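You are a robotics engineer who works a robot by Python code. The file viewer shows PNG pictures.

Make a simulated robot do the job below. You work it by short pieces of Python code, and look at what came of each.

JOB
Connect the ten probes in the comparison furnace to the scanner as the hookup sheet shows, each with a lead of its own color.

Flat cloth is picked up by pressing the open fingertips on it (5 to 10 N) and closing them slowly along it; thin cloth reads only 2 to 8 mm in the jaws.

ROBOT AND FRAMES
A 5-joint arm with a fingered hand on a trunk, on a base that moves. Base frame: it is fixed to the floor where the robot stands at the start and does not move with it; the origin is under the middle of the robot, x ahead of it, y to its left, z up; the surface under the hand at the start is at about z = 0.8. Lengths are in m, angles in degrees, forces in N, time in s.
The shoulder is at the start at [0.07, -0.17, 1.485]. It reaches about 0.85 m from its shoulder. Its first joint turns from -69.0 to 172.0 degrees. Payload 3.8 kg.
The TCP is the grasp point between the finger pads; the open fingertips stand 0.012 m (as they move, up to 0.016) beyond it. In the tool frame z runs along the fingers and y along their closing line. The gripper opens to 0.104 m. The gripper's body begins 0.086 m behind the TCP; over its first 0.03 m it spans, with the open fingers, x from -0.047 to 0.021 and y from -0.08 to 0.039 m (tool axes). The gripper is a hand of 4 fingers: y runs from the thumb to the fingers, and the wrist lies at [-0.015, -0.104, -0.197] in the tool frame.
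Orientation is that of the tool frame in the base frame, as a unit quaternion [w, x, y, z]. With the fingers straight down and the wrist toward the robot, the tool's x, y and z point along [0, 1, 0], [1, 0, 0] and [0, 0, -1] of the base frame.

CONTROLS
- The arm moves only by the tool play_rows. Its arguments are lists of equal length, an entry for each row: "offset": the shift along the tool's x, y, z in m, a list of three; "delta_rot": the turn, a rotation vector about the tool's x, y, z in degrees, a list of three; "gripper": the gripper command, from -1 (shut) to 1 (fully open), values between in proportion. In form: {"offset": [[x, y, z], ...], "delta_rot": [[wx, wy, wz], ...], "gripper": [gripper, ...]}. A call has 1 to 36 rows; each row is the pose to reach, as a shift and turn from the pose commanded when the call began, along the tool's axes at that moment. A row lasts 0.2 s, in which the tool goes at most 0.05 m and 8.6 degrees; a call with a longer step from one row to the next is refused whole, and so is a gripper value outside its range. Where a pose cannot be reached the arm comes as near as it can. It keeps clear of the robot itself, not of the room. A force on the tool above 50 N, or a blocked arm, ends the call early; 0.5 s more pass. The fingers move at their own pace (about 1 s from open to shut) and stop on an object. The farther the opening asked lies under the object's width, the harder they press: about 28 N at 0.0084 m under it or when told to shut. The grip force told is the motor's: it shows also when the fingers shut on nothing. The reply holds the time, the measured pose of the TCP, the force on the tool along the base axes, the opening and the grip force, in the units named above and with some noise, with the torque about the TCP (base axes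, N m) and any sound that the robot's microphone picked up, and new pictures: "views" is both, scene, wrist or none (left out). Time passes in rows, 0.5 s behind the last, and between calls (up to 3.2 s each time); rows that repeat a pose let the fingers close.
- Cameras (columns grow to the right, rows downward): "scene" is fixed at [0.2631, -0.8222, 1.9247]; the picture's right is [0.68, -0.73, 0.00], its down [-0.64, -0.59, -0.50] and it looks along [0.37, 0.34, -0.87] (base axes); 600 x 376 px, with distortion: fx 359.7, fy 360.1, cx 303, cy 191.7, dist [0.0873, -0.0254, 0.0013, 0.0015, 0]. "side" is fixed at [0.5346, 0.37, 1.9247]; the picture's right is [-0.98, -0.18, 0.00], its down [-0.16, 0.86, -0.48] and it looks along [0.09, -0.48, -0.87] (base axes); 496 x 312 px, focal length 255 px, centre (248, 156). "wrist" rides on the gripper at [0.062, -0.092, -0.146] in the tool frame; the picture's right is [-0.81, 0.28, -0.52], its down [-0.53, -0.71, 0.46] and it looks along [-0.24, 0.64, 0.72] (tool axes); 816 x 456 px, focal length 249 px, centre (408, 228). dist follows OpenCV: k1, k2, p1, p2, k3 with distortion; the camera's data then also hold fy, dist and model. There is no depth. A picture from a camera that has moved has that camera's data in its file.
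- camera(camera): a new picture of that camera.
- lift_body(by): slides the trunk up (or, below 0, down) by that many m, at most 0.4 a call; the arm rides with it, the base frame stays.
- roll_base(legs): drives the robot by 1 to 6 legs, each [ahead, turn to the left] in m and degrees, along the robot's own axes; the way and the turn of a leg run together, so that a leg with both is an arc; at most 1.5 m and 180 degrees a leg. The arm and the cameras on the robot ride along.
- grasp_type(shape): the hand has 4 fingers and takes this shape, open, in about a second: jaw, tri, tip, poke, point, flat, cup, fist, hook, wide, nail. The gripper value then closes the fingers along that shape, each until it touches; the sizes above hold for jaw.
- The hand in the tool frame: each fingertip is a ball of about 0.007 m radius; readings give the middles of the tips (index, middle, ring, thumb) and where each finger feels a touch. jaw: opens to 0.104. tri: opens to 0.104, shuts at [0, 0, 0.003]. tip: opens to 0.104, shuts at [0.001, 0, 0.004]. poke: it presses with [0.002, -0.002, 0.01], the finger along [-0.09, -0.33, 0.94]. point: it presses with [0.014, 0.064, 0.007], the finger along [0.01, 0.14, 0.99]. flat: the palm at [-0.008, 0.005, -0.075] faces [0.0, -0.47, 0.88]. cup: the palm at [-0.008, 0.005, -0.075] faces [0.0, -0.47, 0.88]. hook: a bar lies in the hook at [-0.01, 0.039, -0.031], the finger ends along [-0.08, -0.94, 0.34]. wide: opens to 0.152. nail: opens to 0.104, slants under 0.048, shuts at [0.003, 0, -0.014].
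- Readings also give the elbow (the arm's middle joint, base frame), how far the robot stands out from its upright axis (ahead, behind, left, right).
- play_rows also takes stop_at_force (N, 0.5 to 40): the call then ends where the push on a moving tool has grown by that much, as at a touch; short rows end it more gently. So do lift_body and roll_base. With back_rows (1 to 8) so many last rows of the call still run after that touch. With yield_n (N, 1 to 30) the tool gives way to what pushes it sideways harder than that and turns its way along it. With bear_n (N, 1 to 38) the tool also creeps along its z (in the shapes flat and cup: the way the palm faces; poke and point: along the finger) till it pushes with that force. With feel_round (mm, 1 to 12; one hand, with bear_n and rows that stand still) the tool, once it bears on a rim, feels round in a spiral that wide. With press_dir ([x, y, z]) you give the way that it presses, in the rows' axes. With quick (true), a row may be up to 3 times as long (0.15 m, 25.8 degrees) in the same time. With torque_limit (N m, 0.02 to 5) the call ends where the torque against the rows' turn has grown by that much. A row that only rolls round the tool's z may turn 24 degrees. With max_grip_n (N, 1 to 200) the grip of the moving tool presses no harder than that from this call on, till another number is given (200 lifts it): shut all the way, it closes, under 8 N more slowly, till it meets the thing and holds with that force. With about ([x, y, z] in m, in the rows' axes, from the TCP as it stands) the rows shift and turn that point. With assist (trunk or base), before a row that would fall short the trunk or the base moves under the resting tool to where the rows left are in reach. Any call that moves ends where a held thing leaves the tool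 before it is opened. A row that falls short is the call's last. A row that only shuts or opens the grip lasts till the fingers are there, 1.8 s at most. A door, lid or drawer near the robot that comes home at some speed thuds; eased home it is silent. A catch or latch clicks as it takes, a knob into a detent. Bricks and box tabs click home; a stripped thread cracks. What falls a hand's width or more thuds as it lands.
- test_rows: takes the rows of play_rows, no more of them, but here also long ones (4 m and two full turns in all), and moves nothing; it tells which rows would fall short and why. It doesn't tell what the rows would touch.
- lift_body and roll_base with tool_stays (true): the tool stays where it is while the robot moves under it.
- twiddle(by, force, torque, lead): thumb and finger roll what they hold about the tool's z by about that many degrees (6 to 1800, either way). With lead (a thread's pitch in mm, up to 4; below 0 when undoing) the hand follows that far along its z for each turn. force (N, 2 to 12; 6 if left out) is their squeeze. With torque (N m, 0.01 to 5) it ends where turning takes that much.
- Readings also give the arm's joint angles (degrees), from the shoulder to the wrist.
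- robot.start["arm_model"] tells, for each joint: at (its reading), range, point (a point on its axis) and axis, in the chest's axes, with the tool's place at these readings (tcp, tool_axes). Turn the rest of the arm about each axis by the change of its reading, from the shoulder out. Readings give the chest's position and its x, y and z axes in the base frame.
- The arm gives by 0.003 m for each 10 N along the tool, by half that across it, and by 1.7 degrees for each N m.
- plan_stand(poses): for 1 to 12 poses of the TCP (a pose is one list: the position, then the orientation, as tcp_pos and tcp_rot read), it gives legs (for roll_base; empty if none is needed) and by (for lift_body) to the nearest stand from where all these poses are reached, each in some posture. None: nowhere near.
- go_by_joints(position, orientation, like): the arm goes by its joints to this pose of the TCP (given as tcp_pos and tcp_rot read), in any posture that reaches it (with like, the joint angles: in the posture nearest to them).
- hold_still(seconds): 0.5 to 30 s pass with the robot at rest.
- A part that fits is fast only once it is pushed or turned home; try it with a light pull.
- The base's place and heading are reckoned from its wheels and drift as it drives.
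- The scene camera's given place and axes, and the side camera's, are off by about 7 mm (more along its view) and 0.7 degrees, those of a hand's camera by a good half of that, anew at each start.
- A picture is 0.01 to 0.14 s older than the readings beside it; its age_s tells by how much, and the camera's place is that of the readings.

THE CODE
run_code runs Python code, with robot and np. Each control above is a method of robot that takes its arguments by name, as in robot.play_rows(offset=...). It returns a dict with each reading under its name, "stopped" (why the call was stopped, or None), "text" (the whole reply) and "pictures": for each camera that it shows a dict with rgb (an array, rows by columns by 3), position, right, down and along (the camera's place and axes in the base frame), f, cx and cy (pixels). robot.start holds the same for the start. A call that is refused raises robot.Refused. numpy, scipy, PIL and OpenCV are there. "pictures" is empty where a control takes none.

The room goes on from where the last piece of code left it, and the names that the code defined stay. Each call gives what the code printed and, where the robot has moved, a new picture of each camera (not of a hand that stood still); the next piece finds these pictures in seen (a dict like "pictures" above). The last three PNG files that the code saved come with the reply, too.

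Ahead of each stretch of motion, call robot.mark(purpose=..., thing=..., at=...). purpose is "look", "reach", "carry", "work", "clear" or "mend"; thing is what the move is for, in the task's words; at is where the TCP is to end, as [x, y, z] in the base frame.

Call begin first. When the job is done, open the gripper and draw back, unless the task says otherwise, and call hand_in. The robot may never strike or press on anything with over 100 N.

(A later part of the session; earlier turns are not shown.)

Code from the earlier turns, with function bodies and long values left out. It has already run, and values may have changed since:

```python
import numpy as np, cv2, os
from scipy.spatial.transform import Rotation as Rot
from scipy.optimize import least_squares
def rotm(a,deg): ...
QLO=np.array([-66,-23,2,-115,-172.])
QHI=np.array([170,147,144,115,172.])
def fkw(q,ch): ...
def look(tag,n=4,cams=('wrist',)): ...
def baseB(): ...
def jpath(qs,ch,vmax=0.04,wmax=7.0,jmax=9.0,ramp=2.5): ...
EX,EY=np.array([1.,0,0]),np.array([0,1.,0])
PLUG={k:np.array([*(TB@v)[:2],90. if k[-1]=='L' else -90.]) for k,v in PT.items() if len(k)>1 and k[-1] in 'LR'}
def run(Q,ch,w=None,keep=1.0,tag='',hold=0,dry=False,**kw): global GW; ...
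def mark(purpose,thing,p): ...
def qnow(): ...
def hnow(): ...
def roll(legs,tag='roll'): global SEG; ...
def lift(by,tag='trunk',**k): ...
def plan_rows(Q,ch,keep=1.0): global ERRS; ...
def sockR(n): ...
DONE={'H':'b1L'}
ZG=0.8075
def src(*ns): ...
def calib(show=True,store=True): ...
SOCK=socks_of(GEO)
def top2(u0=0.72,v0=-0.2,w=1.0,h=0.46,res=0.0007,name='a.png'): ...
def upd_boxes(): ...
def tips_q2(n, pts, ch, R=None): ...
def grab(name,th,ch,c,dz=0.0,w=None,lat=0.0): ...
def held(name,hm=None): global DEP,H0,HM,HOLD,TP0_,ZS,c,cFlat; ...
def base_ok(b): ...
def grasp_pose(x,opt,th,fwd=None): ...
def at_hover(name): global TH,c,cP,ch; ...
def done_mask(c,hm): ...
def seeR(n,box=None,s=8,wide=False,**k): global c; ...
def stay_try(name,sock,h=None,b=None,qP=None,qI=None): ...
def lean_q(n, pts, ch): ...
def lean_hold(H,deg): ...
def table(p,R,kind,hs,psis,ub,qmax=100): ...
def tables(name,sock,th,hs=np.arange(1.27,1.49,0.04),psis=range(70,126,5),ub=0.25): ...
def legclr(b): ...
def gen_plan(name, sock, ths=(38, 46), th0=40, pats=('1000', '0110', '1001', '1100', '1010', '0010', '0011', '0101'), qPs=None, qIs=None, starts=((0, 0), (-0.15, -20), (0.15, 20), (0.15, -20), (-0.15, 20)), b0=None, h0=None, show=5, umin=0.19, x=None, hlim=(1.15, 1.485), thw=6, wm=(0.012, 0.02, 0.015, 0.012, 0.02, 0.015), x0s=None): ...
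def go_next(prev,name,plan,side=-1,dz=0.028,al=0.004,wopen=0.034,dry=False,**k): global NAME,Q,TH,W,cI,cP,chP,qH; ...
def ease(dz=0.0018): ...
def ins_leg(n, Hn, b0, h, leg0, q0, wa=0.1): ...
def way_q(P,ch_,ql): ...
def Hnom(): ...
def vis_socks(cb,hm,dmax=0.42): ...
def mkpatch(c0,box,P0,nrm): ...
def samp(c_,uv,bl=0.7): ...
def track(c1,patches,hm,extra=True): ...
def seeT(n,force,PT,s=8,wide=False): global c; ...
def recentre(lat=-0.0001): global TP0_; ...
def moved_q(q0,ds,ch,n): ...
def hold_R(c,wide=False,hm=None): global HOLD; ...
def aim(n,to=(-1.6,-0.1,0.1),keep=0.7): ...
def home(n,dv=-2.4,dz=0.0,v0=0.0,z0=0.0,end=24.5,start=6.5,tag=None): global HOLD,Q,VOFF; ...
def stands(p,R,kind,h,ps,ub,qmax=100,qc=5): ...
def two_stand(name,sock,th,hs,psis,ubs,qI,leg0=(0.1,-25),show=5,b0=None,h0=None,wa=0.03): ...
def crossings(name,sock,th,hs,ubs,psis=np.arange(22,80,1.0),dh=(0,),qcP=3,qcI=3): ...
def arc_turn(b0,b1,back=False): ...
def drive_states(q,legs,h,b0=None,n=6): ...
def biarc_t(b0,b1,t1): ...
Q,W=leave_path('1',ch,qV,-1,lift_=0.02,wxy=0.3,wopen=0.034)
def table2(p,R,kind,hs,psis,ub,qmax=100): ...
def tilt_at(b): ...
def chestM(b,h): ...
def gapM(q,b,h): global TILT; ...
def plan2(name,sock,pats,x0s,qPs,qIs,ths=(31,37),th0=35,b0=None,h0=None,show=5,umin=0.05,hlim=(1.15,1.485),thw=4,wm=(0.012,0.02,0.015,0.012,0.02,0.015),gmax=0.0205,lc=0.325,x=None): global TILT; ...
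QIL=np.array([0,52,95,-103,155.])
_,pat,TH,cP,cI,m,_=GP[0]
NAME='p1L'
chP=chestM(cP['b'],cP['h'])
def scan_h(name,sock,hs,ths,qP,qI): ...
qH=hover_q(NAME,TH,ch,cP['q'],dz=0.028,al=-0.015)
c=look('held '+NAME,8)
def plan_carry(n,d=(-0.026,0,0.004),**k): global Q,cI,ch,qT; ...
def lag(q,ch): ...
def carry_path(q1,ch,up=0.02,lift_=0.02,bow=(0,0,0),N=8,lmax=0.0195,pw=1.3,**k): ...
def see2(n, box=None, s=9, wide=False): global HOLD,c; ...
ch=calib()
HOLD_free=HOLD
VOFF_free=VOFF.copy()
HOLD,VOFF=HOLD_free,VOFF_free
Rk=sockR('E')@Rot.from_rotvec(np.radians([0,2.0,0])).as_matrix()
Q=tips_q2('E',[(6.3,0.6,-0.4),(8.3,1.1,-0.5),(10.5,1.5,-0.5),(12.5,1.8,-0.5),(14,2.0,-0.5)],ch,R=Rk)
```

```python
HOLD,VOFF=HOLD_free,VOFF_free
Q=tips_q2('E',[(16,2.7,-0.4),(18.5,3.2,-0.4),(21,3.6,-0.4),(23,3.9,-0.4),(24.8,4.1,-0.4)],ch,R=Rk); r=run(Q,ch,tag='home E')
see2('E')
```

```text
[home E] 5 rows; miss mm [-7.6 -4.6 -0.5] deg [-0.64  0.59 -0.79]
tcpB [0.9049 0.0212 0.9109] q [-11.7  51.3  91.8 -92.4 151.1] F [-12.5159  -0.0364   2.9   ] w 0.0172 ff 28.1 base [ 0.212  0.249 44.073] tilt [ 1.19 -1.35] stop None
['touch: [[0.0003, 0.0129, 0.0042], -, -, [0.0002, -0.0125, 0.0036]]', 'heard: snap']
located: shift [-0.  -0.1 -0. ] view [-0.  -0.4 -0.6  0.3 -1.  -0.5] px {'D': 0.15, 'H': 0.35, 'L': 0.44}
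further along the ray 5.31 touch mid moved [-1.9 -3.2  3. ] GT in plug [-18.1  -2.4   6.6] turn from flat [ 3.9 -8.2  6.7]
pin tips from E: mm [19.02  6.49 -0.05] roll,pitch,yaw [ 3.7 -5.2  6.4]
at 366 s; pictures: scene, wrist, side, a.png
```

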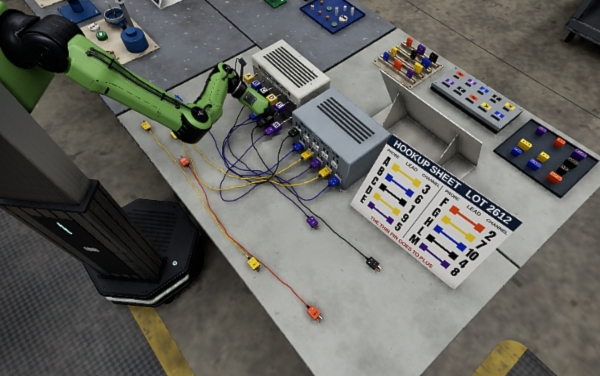

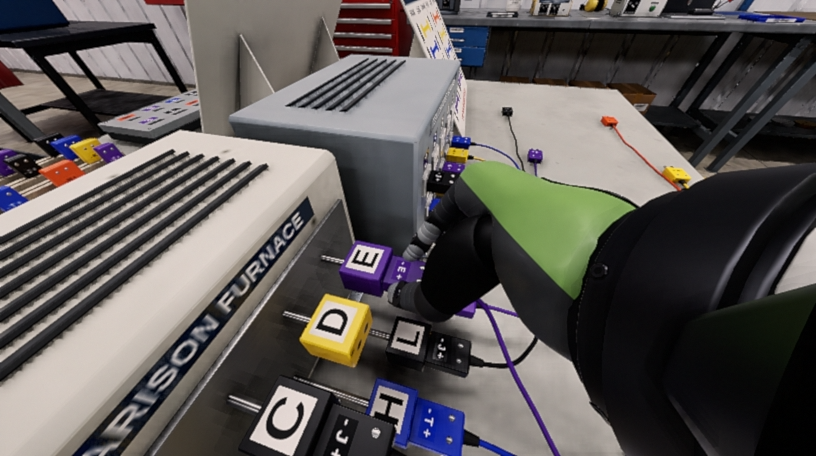

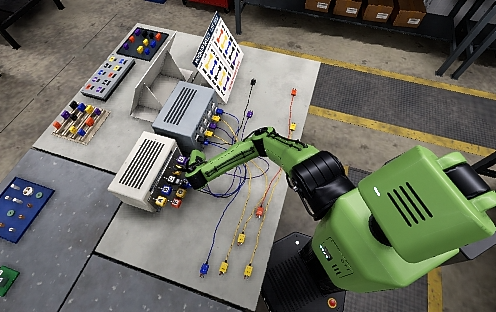

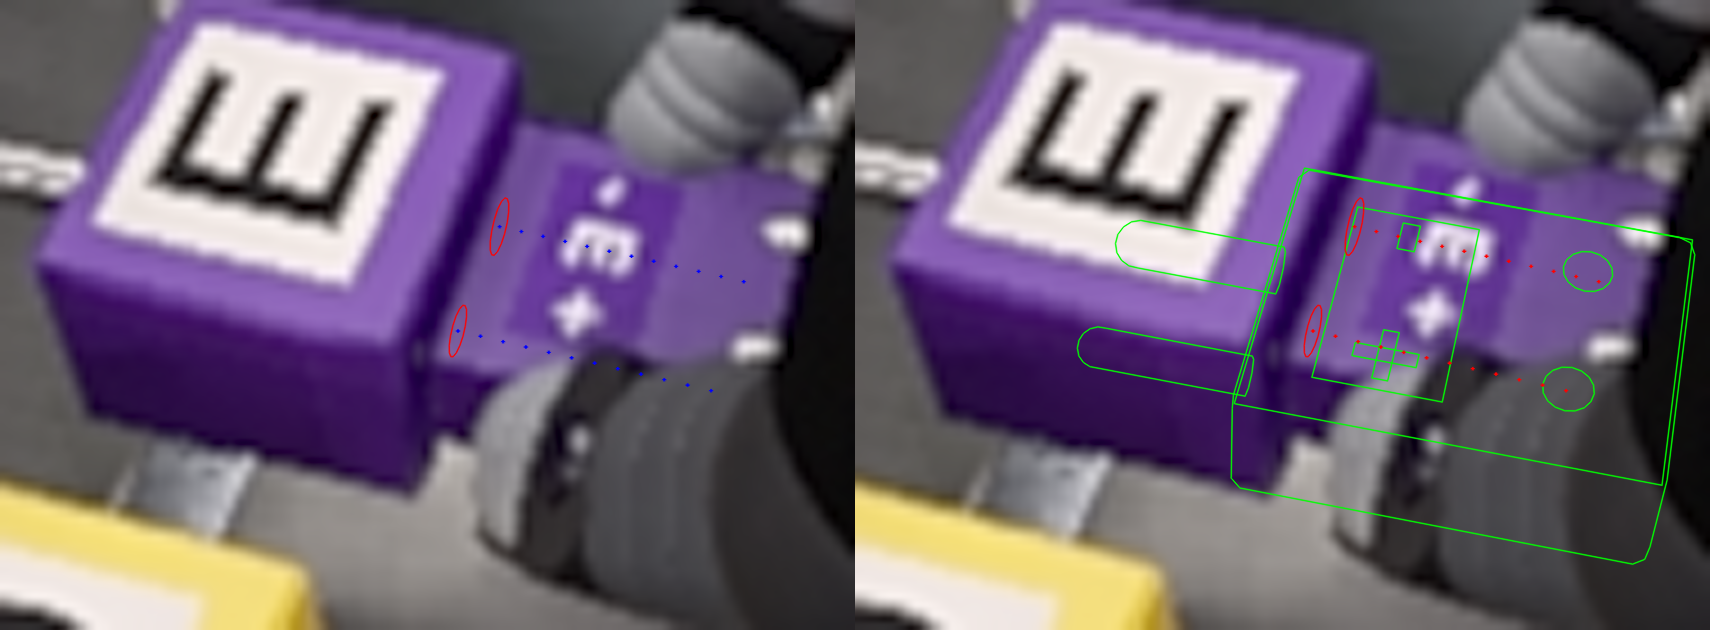

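```python
import time
DONE['E']='p1L'; upd_boxes()
print(DONE)
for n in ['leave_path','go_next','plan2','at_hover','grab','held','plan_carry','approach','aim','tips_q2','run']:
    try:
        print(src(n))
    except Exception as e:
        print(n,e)
```

```text
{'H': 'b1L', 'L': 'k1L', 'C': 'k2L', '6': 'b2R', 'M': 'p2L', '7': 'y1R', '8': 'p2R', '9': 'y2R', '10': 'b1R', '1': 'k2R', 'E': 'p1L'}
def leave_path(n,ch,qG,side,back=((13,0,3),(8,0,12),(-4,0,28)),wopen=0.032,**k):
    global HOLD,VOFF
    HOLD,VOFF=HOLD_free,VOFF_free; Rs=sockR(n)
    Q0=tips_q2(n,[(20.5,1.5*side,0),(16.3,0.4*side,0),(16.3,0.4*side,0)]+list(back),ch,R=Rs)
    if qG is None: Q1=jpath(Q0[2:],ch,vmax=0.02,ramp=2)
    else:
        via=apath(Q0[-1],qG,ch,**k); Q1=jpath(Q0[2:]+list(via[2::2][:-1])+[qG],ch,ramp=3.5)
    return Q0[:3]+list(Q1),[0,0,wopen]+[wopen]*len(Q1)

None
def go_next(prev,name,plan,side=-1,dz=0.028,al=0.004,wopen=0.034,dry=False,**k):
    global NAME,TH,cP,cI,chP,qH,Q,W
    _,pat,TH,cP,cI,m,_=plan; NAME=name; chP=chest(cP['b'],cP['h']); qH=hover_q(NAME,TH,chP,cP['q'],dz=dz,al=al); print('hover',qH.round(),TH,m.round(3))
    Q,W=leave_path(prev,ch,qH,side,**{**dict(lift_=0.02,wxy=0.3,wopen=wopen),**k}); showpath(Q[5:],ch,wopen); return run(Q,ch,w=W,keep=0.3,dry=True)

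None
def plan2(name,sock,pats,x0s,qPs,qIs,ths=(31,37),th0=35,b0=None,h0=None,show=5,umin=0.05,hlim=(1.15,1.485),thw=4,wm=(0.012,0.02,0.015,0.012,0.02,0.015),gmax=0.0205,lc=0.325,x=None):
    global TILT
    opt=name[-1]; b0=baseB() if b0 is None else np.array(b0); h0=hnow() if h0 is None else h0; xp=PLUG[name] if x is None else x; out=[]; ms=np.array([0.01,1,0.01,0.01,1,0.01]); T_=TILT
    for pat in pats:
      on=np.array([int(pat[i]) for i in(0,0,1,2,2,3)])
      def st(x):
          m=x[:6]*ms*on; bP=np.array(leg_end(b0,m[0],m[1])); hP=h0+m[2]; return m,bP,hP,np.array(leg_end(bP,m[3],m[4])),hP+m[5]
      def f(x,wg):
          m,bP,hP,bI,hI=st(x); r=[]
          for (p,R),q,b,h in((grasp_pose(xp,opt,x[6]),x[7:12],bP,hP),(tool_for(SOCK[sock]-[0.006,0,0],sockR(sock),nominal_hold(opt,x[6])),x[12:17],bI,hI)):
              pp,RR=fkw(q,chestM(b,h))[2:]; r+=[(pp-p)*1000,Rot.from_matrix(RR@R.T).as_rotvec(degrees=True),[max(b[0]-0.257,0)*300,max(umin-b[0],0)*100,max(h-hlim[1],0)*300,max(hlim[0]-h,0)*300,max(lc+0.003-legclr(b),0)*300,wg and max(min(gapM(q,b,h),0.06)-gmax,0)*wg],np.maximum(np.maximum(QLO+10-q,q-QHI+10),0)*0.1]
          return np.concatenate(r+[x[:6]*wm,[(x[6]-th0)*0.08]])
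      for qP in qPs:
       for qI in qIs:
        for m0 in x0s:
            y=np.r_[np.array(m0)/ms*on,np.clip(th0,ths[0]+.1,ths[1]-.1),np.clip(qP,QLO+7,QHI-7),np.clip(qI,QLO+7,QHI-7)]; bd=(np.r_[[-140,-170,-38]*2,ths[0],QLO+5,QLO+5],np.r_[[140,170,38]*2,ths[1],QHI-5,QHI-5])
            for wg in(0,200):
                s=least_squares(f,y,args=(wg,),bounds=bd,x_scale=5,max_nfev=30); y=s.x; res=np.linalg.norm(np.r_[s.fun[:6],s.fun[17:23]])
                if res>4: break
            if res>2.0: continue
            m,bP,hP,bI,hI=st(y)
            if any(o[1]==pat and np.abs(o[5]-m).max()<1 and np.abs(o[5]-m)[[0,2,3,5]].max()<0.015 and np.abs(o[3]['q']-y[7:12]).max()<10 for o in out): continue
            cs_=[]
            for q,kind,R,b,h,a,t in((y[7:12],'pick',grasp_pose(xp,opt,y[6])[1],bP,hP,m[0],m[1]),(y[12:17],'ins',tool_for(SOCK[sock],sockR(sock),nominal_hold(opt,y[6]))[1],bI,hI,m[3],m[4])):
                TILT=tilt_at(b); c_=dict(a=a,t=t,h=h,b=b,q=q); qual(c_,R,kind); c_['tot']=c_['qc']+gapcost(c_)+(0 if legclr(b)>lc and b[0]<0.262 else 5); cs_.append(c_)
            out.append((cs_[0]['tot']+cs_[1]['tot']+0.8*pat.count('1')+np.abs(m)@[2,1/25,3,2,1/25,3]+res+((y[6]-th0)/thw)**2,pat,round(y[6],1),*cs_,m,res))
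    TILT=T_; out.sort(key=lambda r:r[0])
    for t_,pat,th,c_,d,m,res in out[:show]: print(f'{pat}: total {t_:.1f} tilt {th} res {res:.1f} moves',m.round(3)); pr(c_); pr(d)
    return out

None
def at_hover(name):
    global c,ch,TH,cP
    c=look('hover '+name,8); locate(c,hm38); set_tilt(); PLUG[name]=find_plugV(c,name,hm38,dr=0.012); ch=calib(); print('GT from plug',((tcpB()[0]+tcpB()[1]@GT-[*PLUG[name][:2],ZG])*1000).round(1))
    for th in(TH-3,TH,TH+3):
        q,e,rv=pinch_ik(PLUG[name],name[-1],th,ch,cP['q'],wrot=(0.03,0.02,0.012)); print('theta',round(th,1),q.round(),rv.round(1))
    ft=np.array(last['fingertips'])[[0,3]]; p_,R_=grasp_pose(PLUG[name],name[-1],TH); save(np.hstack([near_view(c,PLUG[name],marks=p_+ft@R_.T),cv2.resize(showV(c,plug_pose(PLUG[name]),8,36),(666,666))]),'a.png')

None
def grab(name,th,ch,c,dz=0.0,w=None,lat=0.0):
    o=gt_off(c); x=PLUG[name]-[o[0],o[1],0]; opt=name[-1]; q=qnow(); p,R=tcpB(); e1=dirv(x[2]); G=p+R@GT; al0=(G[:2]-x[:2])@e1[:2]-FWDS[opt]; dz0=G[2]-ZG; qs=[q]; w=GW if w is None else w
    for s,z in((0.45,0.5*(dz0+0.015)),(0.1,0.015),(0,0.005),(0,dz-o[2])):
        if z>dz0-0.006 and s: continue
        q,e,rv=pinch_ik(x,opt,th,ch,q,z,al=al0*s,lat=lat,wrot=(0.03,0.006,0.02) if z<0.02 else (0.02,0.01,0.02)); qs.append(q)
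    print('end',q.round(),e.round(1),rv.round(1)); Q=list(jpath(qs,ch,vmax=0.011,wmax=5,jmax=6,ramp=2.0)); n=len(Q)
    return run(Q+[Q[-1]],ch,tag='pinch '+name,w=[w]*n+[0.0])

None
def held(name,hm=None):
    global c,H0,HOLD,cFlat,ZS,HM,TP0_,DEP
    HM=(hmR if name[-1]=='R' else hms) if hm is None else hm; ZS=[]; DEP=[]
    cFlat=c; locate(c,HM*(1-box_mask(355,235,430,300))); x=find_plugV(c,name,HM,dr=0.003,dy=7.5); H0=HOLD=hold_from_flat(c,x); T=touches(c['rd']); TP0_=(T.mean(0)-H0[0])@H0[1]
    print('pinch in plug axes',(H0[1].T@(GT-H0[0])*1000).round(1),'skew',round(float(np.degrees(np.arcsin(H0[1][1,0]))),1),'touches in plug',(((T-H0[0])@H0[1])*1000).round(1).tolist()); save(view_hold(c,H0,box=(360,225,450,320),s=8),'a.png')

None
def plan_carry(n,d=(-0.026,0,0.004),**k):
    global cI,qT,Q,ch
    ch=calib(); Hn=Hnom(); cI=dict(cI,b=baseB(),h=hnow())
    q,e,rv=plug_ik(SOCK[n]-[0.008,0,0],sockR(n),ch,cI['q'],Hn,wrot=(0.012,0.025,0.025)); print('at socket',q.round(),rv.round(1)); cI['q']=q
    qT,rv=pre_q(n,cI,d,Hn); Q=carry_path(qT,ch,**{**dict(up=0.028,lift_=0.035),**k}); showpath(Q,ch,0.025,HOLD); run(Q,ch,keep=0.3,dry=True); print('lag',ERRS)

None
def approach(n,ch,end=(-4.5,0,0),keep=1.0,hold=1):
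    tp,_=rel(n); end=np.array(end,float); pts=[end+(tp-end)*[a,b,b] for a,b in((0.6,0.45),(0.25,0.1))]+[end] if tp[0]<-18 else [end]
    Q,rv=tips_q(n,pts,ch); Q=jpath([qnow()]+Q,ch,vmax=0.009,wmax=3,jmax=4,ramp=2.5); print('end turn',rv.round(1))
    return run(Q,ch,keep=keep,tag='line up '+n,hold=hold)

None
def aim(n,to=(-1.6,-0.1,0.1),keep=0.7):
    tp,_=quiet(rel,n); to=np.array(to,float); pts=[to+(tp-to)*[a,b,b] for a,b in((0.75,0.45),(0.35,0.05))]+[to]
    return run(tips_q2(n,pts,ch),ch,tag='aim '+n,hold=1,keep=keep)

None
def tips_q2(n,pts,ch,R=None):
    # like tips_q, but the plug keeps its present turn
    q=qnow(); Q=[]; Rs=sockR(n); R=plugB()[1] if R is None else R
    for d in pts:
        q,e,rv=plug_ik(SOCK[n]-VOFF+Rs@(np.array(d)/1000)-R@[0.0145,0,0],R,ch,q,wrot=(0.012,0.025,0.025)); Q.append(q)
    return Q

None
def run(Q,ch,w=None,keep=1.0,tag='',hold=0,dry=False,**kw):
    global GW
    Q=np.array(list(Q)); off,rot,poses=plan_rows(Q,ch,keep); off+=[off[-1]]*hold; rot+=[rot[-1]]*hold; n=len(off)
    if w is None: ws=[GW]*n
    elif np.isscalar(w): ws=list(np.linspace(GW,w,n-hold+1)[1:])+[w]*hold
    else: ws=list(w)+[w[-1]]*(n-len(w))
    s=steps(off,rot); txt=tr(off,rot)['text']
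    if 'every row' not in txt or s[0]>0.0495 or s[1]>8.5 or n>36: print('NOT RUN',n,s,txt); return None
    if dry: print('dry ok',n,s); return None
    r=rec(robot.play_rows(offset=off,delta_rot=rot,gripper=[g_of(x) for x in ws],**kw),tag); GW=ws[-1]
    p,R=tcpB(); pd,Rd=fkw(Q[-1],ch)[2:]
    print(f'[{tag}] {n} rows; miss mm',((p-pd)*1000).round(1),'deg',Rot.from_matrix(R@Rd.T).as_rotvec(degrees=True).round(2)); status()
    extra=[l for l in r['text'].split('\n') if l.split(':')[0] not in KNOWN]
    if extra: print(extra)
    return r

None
at 366 s; pictures: none, as the robot has not moved
```

```python
TILT=rotm(EX,1.87)
img=top2(u0=0.70,v0=-0.2,w=1.3,h=0.52,res=0.0008)
print(type(img))
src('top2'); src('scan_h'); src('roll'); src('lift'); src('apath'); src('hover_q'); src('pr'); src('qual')
print(baseB(),hnow(),qnow().round())
```

```text
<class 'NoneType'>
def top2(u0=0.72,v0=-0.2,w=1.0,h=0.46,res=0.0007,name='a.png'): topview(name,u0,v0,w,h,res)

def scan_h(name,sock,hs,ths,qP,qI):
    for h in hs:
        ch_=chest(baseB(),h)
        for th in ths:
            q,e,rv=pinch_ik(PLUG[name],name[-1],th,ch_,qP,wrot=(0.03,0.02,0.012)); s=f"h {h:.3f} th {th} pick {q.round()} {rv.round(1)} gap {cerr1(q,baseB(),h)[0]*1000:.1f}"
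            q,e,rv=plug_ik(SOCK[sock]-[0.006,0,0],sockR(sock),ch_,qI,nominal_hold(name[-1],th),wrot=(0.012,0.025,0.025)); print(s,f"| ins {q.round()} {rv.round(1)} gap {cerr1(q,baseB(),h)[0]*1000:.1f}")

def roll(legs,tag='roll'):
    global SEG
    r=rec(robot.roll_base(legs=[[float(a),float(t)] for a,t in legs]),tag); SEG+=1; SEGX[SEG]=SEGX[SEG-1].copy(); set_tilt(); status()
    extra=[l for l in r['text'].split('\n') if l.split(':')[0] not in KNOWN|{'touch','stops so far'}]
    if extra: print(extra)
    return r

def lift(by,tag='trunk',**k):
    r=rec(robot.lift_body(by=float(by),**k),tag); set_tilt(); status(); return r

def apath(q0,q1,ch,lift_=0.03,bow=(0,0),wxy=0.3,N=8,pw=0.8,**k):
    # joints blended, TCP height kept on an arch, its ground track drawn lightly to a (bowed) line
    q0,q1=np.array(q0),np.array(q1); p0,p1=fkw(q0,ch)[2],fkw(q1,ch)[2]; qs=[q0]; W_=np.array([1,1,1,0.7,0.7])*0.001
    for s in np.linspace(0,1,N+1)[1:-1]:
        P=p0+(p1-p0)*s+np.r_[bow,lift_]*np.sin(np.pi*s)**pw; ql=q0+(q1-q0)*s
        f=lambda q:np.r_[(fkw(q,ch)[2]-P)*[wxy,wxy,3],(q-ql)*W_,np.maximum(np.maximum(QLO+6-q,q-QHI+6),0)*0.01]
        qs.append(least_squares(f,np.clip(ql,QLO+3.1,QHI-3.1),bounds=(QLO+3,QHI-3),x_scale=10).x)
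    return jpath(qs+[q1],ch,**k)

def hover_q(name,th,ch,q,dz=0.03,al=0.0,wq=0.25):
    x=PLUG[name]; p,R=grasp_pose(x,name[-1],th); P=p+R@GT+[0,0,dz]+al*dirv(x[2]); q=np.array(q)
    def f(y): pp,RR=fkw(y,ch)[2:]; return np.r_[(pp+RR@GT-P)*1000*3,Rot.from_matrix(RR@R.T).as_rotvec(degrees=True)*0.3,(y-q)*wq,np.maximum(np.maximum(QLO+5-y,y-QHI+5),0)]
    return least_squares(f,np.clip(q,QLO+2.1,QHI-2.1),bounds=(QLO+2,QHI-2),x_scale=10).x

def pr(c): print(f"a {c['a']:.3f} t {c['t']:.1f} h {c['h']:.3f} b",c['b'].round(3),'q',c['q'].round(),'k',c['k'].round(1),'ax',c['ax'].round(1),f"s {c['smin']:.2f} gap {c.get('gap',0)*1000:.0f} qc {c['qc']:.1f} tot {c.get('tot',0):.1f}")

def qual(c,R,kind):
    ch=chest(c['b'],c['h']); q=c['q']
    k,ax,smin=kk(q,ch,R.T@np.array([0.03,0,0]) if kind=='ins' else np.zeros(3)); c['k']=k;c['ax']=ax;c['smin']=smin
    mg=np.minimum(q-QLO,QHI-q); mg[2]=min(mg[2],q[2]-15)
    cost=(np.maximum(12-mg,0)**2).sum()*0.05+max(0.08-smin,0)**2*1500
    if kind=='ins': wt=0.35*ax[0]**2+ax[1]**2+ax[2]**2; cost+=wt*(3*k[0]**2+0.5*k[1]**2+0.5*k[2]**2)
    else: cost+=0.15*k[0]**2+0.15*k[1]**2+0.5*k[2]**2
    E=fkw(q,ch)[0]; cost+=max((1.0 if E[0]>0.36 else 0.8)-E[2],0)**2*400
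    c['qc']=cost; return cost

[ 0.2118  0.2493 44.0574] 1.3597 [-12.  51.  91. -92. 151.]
at 366 s; pictures: a.png
```

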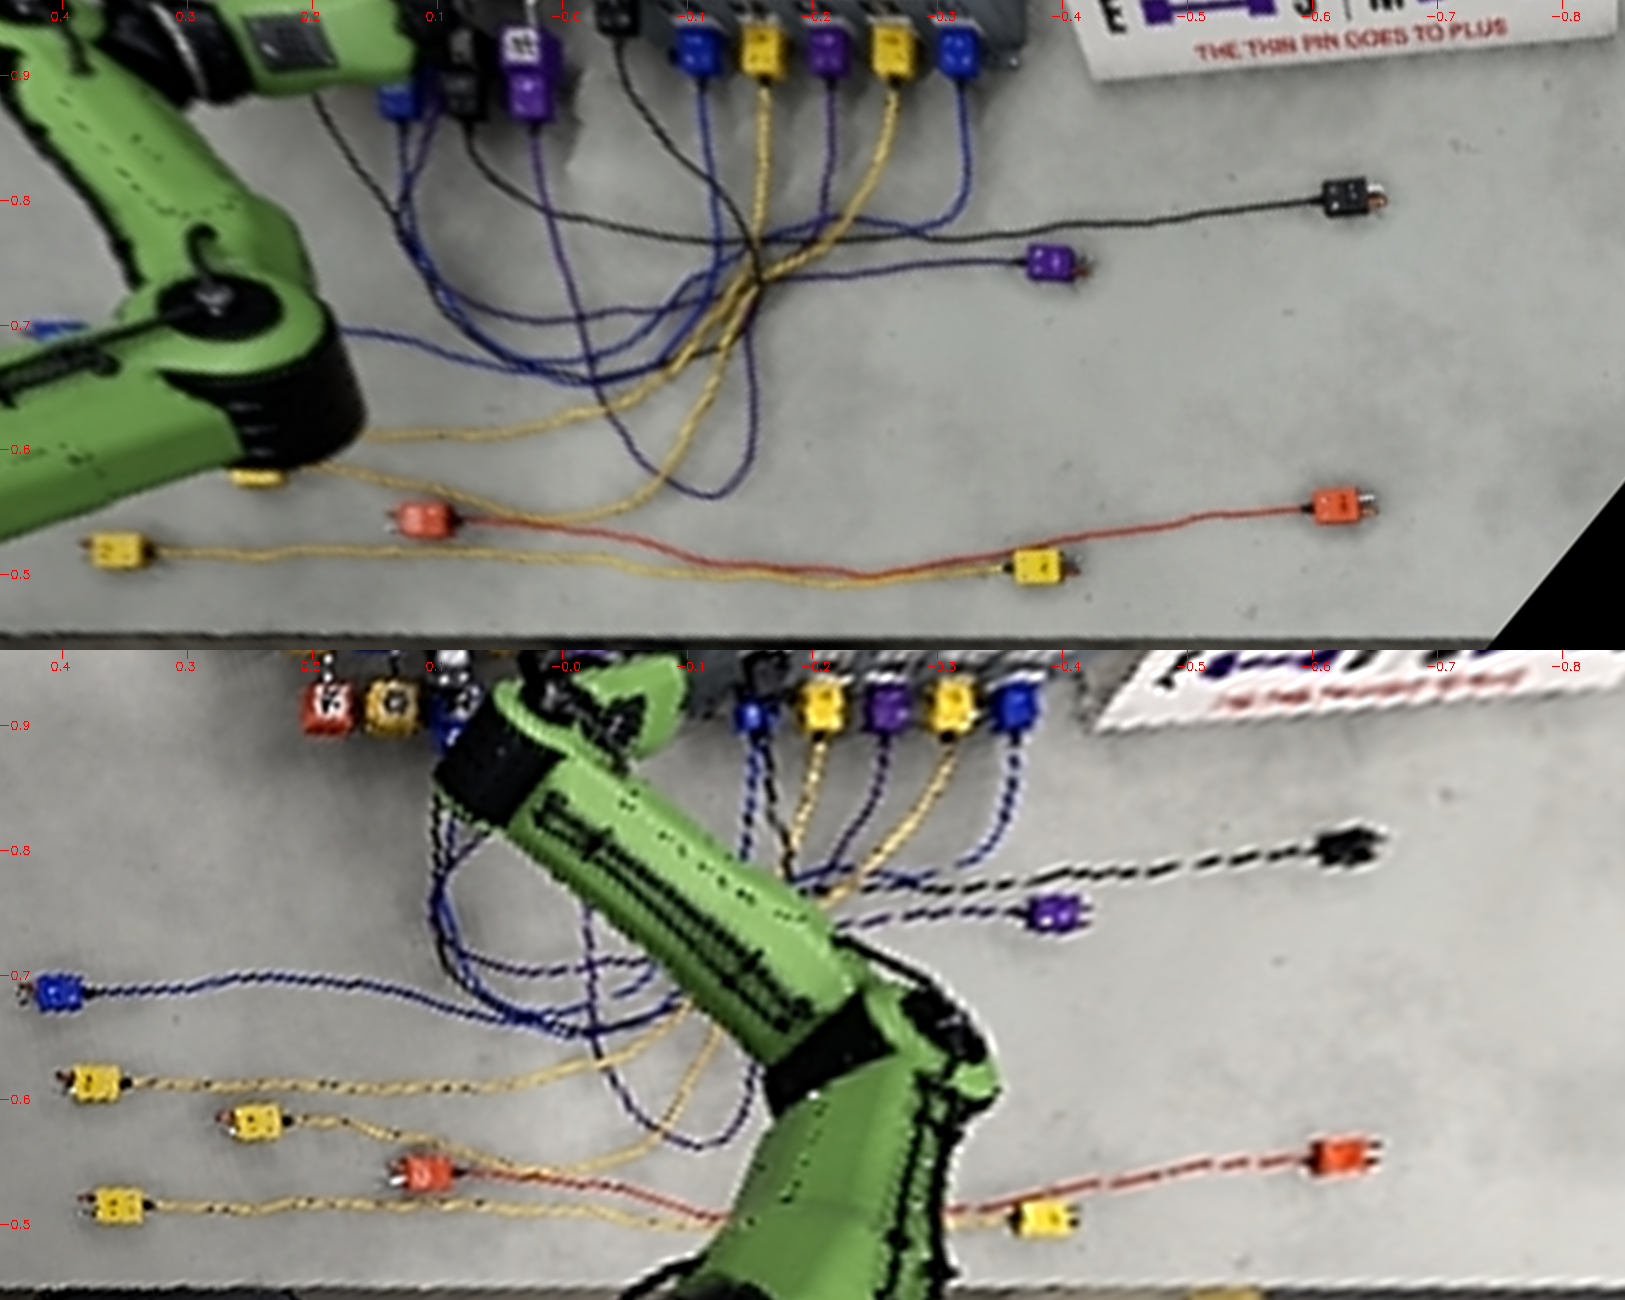

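```python
t0=time.time()
x0s=[(0,0,0,0,0,0),(-0.08,-10,-0.1,0.05,10,0),(-0.1,0,-0.1,0.08,0,0.05)]
out=plan2('y2L','D',('0000','0100','0101','1100','1000','1101','1110'),x0s,[[-7,22,95,-40,72],[-40,70,100,-30,130]],[QIL],ths=(33,38),th0=36,show=10)
print(time.time()-t0)
```

```text
1110: total 4.7 tilt 36.4 res 0.0 moves [-0.133 -7.184 -0.058  0.126  8.555  0.   ]
a -0.133 t -7.2 h 1.301 b [ 0.11   0.163 36.874] q [-23.  12. 116. -41.  61.] k [ 0.5 -0.2  0.1] ax [0.3 0.5 0.8] s 0.19 gap 19 qc 0.0 tot 0.2
a 0.126 t 8.6 h 1.301 b [ 0.205  0.246 45.428] q [ -10.   53.  105. -104.  152.] k [-0.2 -1.2  0.8] ax [0.8 0.5 0.3] s 0.18 gap 18 qc 0.8 tot 0.8
1110: total 4.8 tilt 36.7 res 0.0 moves [-0.142 -6.473 -0.065  0.135  7.535 -0.   ]
a -0.142 t -6.5 h 1.294 b [ 0.104  0.156 37.585] q [-22.  13. 116. -42.  63.] k [ 0.5 -0.2  0.1] ax [0.3 0.6 0.8] s 0.18 gap 19 qc 0.0 tot 0.1
a 0.135 t 7.5 h 1.294 b [ 0.206  0.246 45.12 ] q [ -10.   54.  105. -105.  151.] k [-0.2 -1.2  0.8] ax [0.8 0.5 0.3] s 0.19 gap 18 qc 0.9 tot 0.9
1101: total 9.9 tilt 34.9 res 0.0 moves [-0.297 25.048 -0.204 -0.    -0.     0.065]
a -0.297 t 25.0 h 1.156 b [ 0.05   0.004 69.106] q [-27.  61. 135. -78. 127.] k [0.7 0.2 0.9] ax [-0.5  0.9  0.2] s 0.06 gap 21 qc 2.0 tot 2.6
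a -0.000 t -0.0 h 1.221 b [ 0.05   0.004 69.106] q [  20.   58.   69. -105.  140.] k [-1.  -1.5  0.3] ax [0.8 0.1 0.6] s 0.18 gap 17 qc 2.5 tot 2.5
1100: total 10.9 tilt 33.0 res 0.3 moves [-0.302 25.212 -0.189  0.     0.    -0.   ]
a -0.302 t 25.2 h 1.171 b [ 0.047 -0.001 69.269] q [-23.  56. 132. -79. 120.] k [ 0.8 -0.   0.8] ax [-0.4  0.9  0.3] s 0.08 gap 17 qc 1.1 tot 1.1
a 0.000 t 0.0 h 1.171 b [ 0.047 -0.001 69.269] q [  26.   61.   70. -110.  134.] k [-1.1 -1.5  0. ] ax [ 0.8 -0.   0.6] s 0.19 gap 14 qc 5.3 tot 5.3
61.72357630729675
at 366 s; pictures: none, as the robot has not moved
```

```python
plan=out[0]
go_next('E','y2L',plan,side=+1,al=-0.015,wopen=0.032)
print(ERRS)
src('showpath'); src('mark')
```

```text
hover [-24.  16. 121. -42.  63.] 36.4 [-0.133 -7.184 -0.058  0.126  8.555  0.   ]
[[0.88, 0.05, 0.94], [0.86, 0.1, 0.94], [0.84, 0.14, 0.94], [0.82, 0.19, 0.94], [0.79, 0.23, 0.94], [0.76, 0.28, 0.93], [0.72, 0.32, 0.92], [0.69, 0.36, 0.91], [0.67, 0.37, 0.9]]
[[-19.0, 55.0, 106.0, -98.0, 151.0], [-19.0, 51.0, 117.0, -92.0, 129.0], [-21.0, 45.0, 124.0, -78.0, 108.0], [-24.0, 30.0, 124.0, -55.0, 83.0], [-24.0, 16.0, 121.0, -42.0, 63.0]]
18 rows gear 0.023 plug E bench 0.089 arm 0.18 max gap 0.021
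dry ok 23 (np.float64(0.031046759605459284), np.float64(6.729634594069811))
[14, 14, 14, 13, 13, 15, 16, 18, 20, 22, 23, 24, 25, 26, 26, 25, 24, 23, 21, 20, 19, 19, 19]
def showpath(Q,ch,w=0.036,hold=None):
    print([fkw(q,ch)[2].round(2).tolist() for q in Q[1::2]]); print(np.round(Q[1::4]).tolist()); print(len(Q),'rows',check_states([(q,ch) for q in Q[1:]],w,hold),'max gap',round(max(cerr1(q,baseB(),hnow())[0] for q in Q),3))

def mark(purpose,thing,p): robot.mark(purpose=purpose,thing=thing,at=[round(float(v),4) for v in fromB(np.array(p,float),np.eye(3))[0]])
at 366 s; pictures: scene, wrist, side
```

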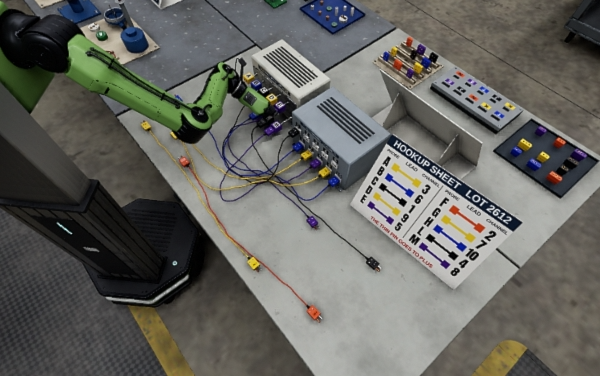

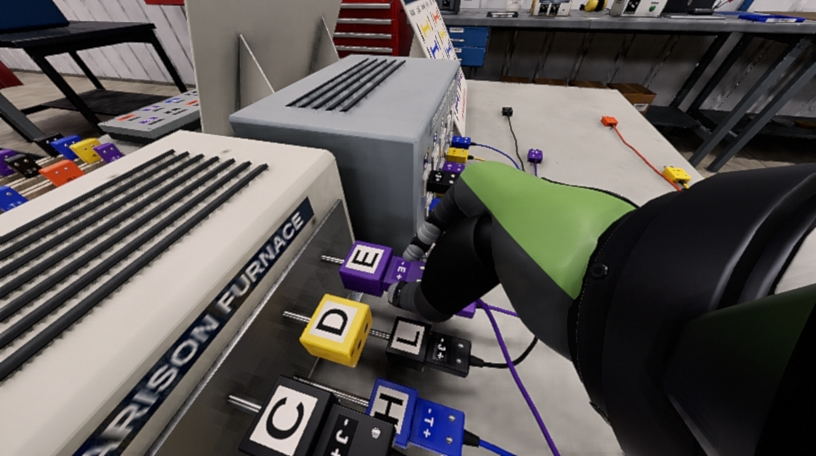

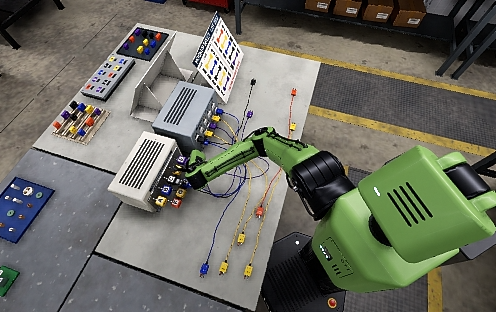

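```python
def apath(q0,q1,ch,lift_=0.03,bow=(0,0),wxy=0.3,N=8,pw=0.8,lmax=0.0212,**k):
    # joints blended, TCP height kept on an arch, its ground track drawn lightly to a (bowed) line; lag kept low
    q0,q1=np.array(q0),np.array(q1); p0,p1=fkw(q0,ch)[2],fkw(q1,ch)[2]; qs=[q0]; W_=np.array([1,1,1,0.7,0.7])*0.001
    for s in np.linspace(0,1,N+1)[1:-1]:
        P=p0+(p1-p0)*s+np.r_[bow,lift_]*np.sin(np.pi*s)**pw; ql=q0+(q1-q0)*s
        f=lambda q,wl:np.r_[(fkw(q,ch)[2]-P)*[wxy,wxy,3],(q-ql)*W_,np.maximum(np.maximum(QLO+6-q,q-QHI+6),0)*0.01,wl and wl*max(lag(q,ch)-lmax,0)]
        q=least_squares(f,np.clip(ql,QLO+3.1,QHI-3.1),args=(0,),bounds=(QLO+3,QHI-3),x_scale=10).x
        if lag(q,ch)>lmax: q=least_squares(f,q,args=(12,),bounds=(QLO+3,QHI-3),x_scale=10,diff_step=1e-3,max_nfev=25).x
        qs.append(q)
    return jpath(qs+[q1],ch,**k)
go_next('E','y2L',plan,side=+1,al=-0.015,wopen=0.032)
print(ERRS)
```

```text
hover [-24.  16. 121. -42.  63.] 36.4 [-0.133 -7.184 -0.058  0.126  8.555  0.   ]
[[0.88, 0.05, 0.94], [0.86, 0.1, 0.94], [0.85, 0.13, 0.94], [0.84, 0.16, 0.94], [0.81, 0.21, 0.94], [0.77, 0.26, 0.93], [0.72, 0.32, 0.92], [0.69, 0.36, 0.91], [0.67, 0.37, 0.9]]
[[-19.0, 55.0, 106.0, -98.0, 150.0], [-20.0, 53.0, 116.0, -91.0, 129.0], [-24.0, 51.0, 122.0, -74.0, 113.0], [-24.0, 31.0, 124.0, -55.0, 83.0], [-24.0, 16.0, 121.0, -42.0, 63.0]]
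18 rows gear 0.023 plug E bench 0.089 arm 0.18 max gap 0.018
dry ok 23 (np.float64(0.03845421917236905), np.float64(6.820492922568374))
[14, 14, 14, 13, 13, 15, 16, 18, 20, 21, 22, 22, 22, 22, 22, 21, 21, 21, 20, 20, 19, 19, 19]
at 366 s; pictures: scene, wrist, side
```

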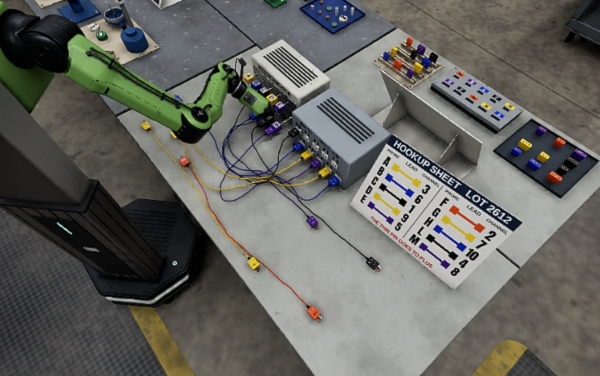

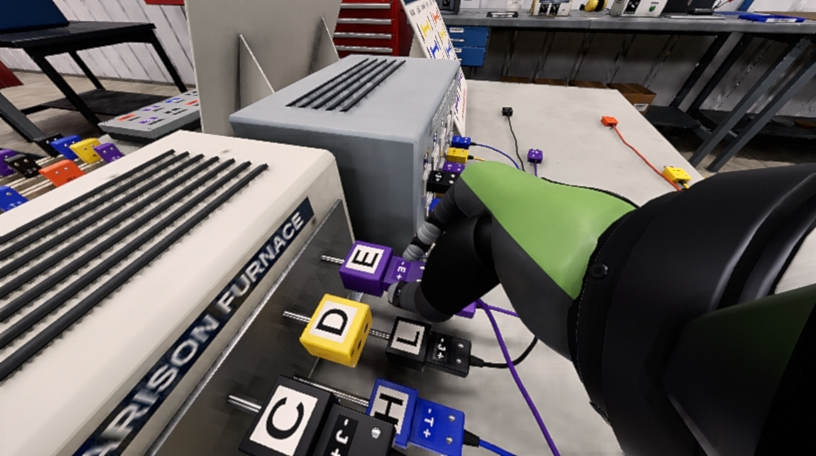

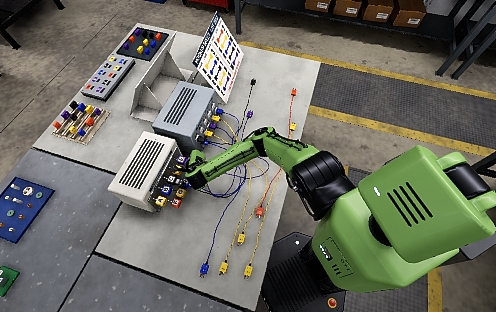

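```python
mark('clear','purple lead at probe E',fkw(Q[-1],ch)[2])
r=run(Q,ch,w=W,keep=0.3,tag='leave E')
```

```text
[leave E] 23 rows; miss mm [-3.4  4.9  1.6] deg [ 0.13 -0.2   0.44]
tcpB [0.6706 0.3798 0.9016] q [-23.8  14.1 120.8 -42.9  61.3] F [-0.5527 -0.3802 -0.6   ] w 0.0336 ff 0.1 base [ 0.212  0.249 44.057] tilt [ 1.36 -1.38] stop None
at 372 s; pictures: scene, wrist, side
```

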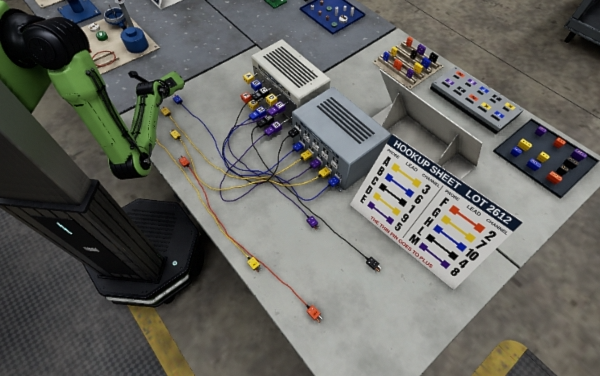

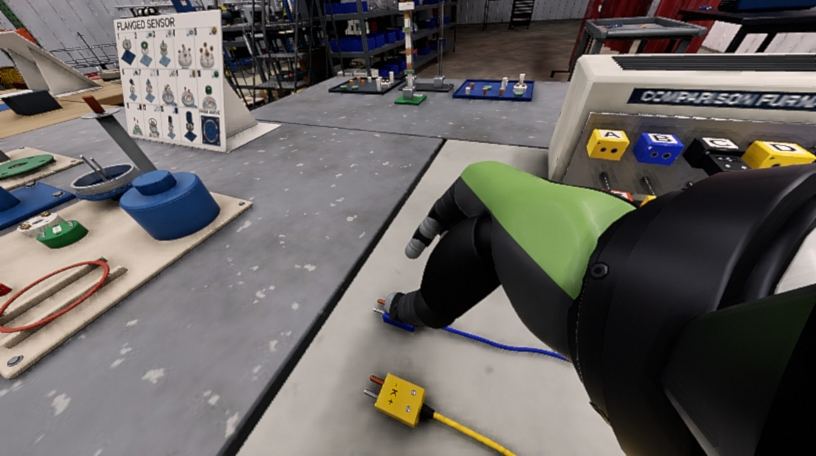

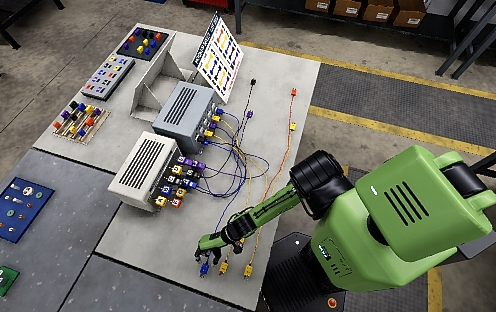

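```python
m=plan[5]
mark('reach','yellow lead for probe D',fkw(qH,chP)[2])
roll([(m[0],m[1])])
print(baseB(),cP['b'],hnow(),cP['h'])
lift(cP['h']-hnow())
at_hover(NAME)
```

```text
tcpB [0.5807 0.2415 0.8998] q [-26.7  18.6 121.3 -40.   66.9] F [-1.1448  0.2439 -0.5   ] w 0.0336 ff 0.1 base [ 0.107  0.17  37.457] tilt [ 1.25 -0.12] stop None
[ 0.1068  0.1697 37.4574] [ 0.1104  0.1628 36.8736] 1.3606999999999998 1.3012513958583174
tcpB [0.5813 0.2387 0.842 ] q [-26.7  18.9 121.3 -40.1  67.2] F [-0.7231 -0.6059  0.    ] w 0.0336 ff 0.1 base [ 0.107  0.17  37.457] tilt [ 1.23 -0.27] stop None
too few sockets []
y2L [ 0.5839  0.242  94.8635] sd [0.12 0.11 0.28] rms 0.043 seen 0.28 moved [-1.1 -1.   5.9]
calib dp [-0.1  0.5 -2.5] dr [ 0.1 -0.1 -0.1] err 15.2 bias [ 0.4 -2.3  1.8 -1.6 -3.2]
GT from plug [-2.3 -1.3 31.7]
theta 33.4 [-24.  16. 116. -42.  62.] [-0.6  0.7 -4.3]
theta 36.4 [-25.  16. 115. -38.  65.] [-0.7  0.8 -5.4]
theta 39.4 [-26.  16. 114. -34.  68.] [-0.8  0.8 -6.4]
at 375 s; pictures: scene, wrist, side, a.png
```

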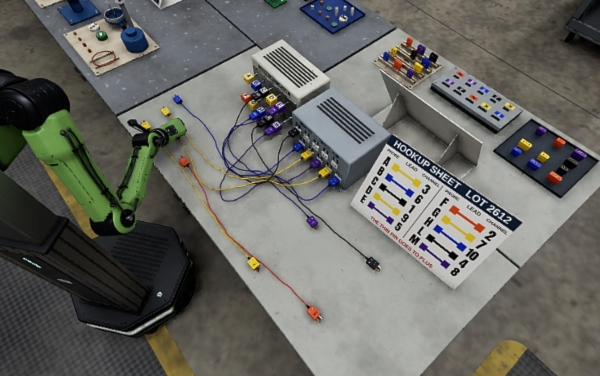

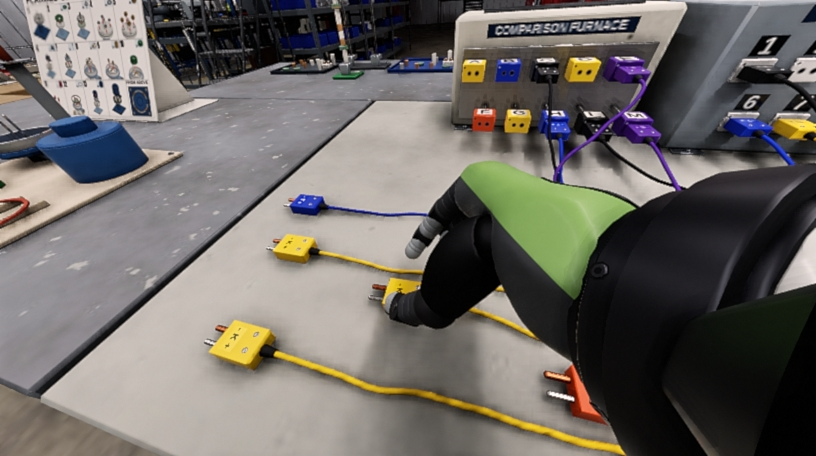

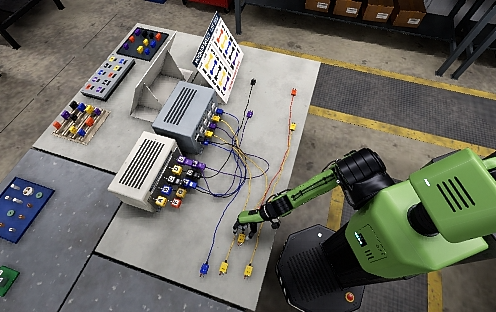

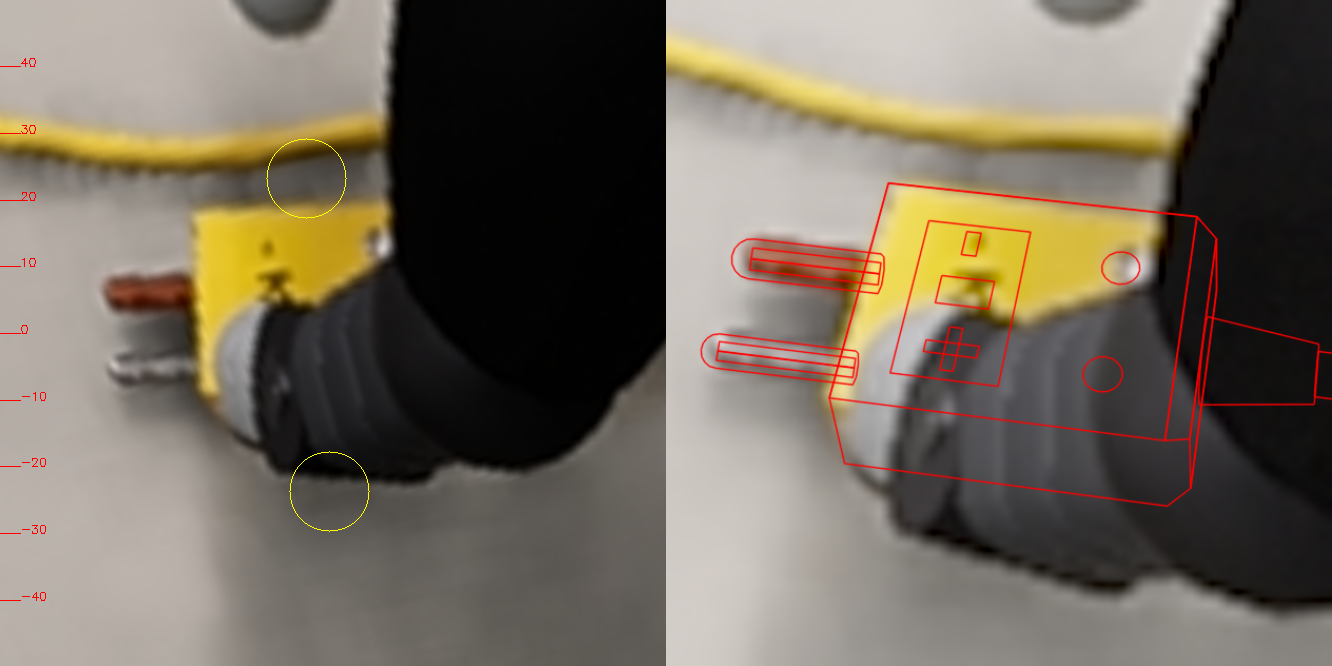

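```python
TH=36
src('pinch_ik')
mark('reach','yellow lead for probe D',[*PLUG[NAME][:2],ZG])
r=grab(NAME,TH,ch,c,dz=0.0006,w=0.031)
c=look('pinched '+NAME,8); held(NAME)
```

```text
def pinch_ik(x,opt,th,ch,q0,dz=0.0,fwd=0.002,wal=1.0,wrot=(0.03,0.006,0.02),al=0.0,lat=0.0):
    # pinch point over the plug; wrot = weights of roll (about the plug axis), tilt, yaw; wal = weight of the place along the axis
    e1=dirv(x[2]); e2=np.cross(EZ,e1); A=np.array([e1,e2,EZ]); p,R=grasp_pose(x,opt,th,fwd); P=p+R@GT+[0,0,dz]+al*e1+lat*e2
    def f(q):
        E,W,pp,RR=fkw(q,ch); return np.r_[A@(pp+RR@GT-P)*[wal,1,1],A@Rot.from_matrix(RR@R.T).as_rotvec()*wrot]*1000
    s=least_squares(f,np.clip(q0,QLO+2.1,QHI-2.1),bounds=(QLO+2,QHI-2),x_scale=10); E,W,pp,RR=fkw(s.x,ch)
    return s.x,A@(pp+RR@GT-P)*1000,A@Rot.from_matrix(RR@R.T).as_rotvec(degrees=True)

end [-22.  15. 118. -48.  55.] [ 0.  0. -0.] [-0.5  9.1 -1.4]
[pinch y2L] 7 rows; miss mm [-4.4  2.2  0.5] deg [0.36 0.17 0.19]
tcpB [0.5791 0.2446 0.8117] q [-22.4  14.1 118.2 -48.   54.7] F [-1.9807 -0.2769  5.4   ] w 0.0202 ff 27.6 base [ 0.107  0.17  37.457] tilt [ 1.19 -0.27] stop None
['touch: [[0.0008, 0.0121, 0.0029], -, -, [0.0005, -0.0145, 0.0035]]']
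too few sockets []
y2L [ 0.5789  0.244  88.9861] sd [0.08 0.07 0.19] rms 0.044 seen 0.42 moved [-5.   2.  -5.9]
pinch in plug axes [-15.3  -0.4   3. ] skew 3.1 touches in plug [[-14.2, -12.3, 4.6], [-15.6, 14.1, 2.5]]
at 378 s; pictures: scene, wrist, side, a.png
```

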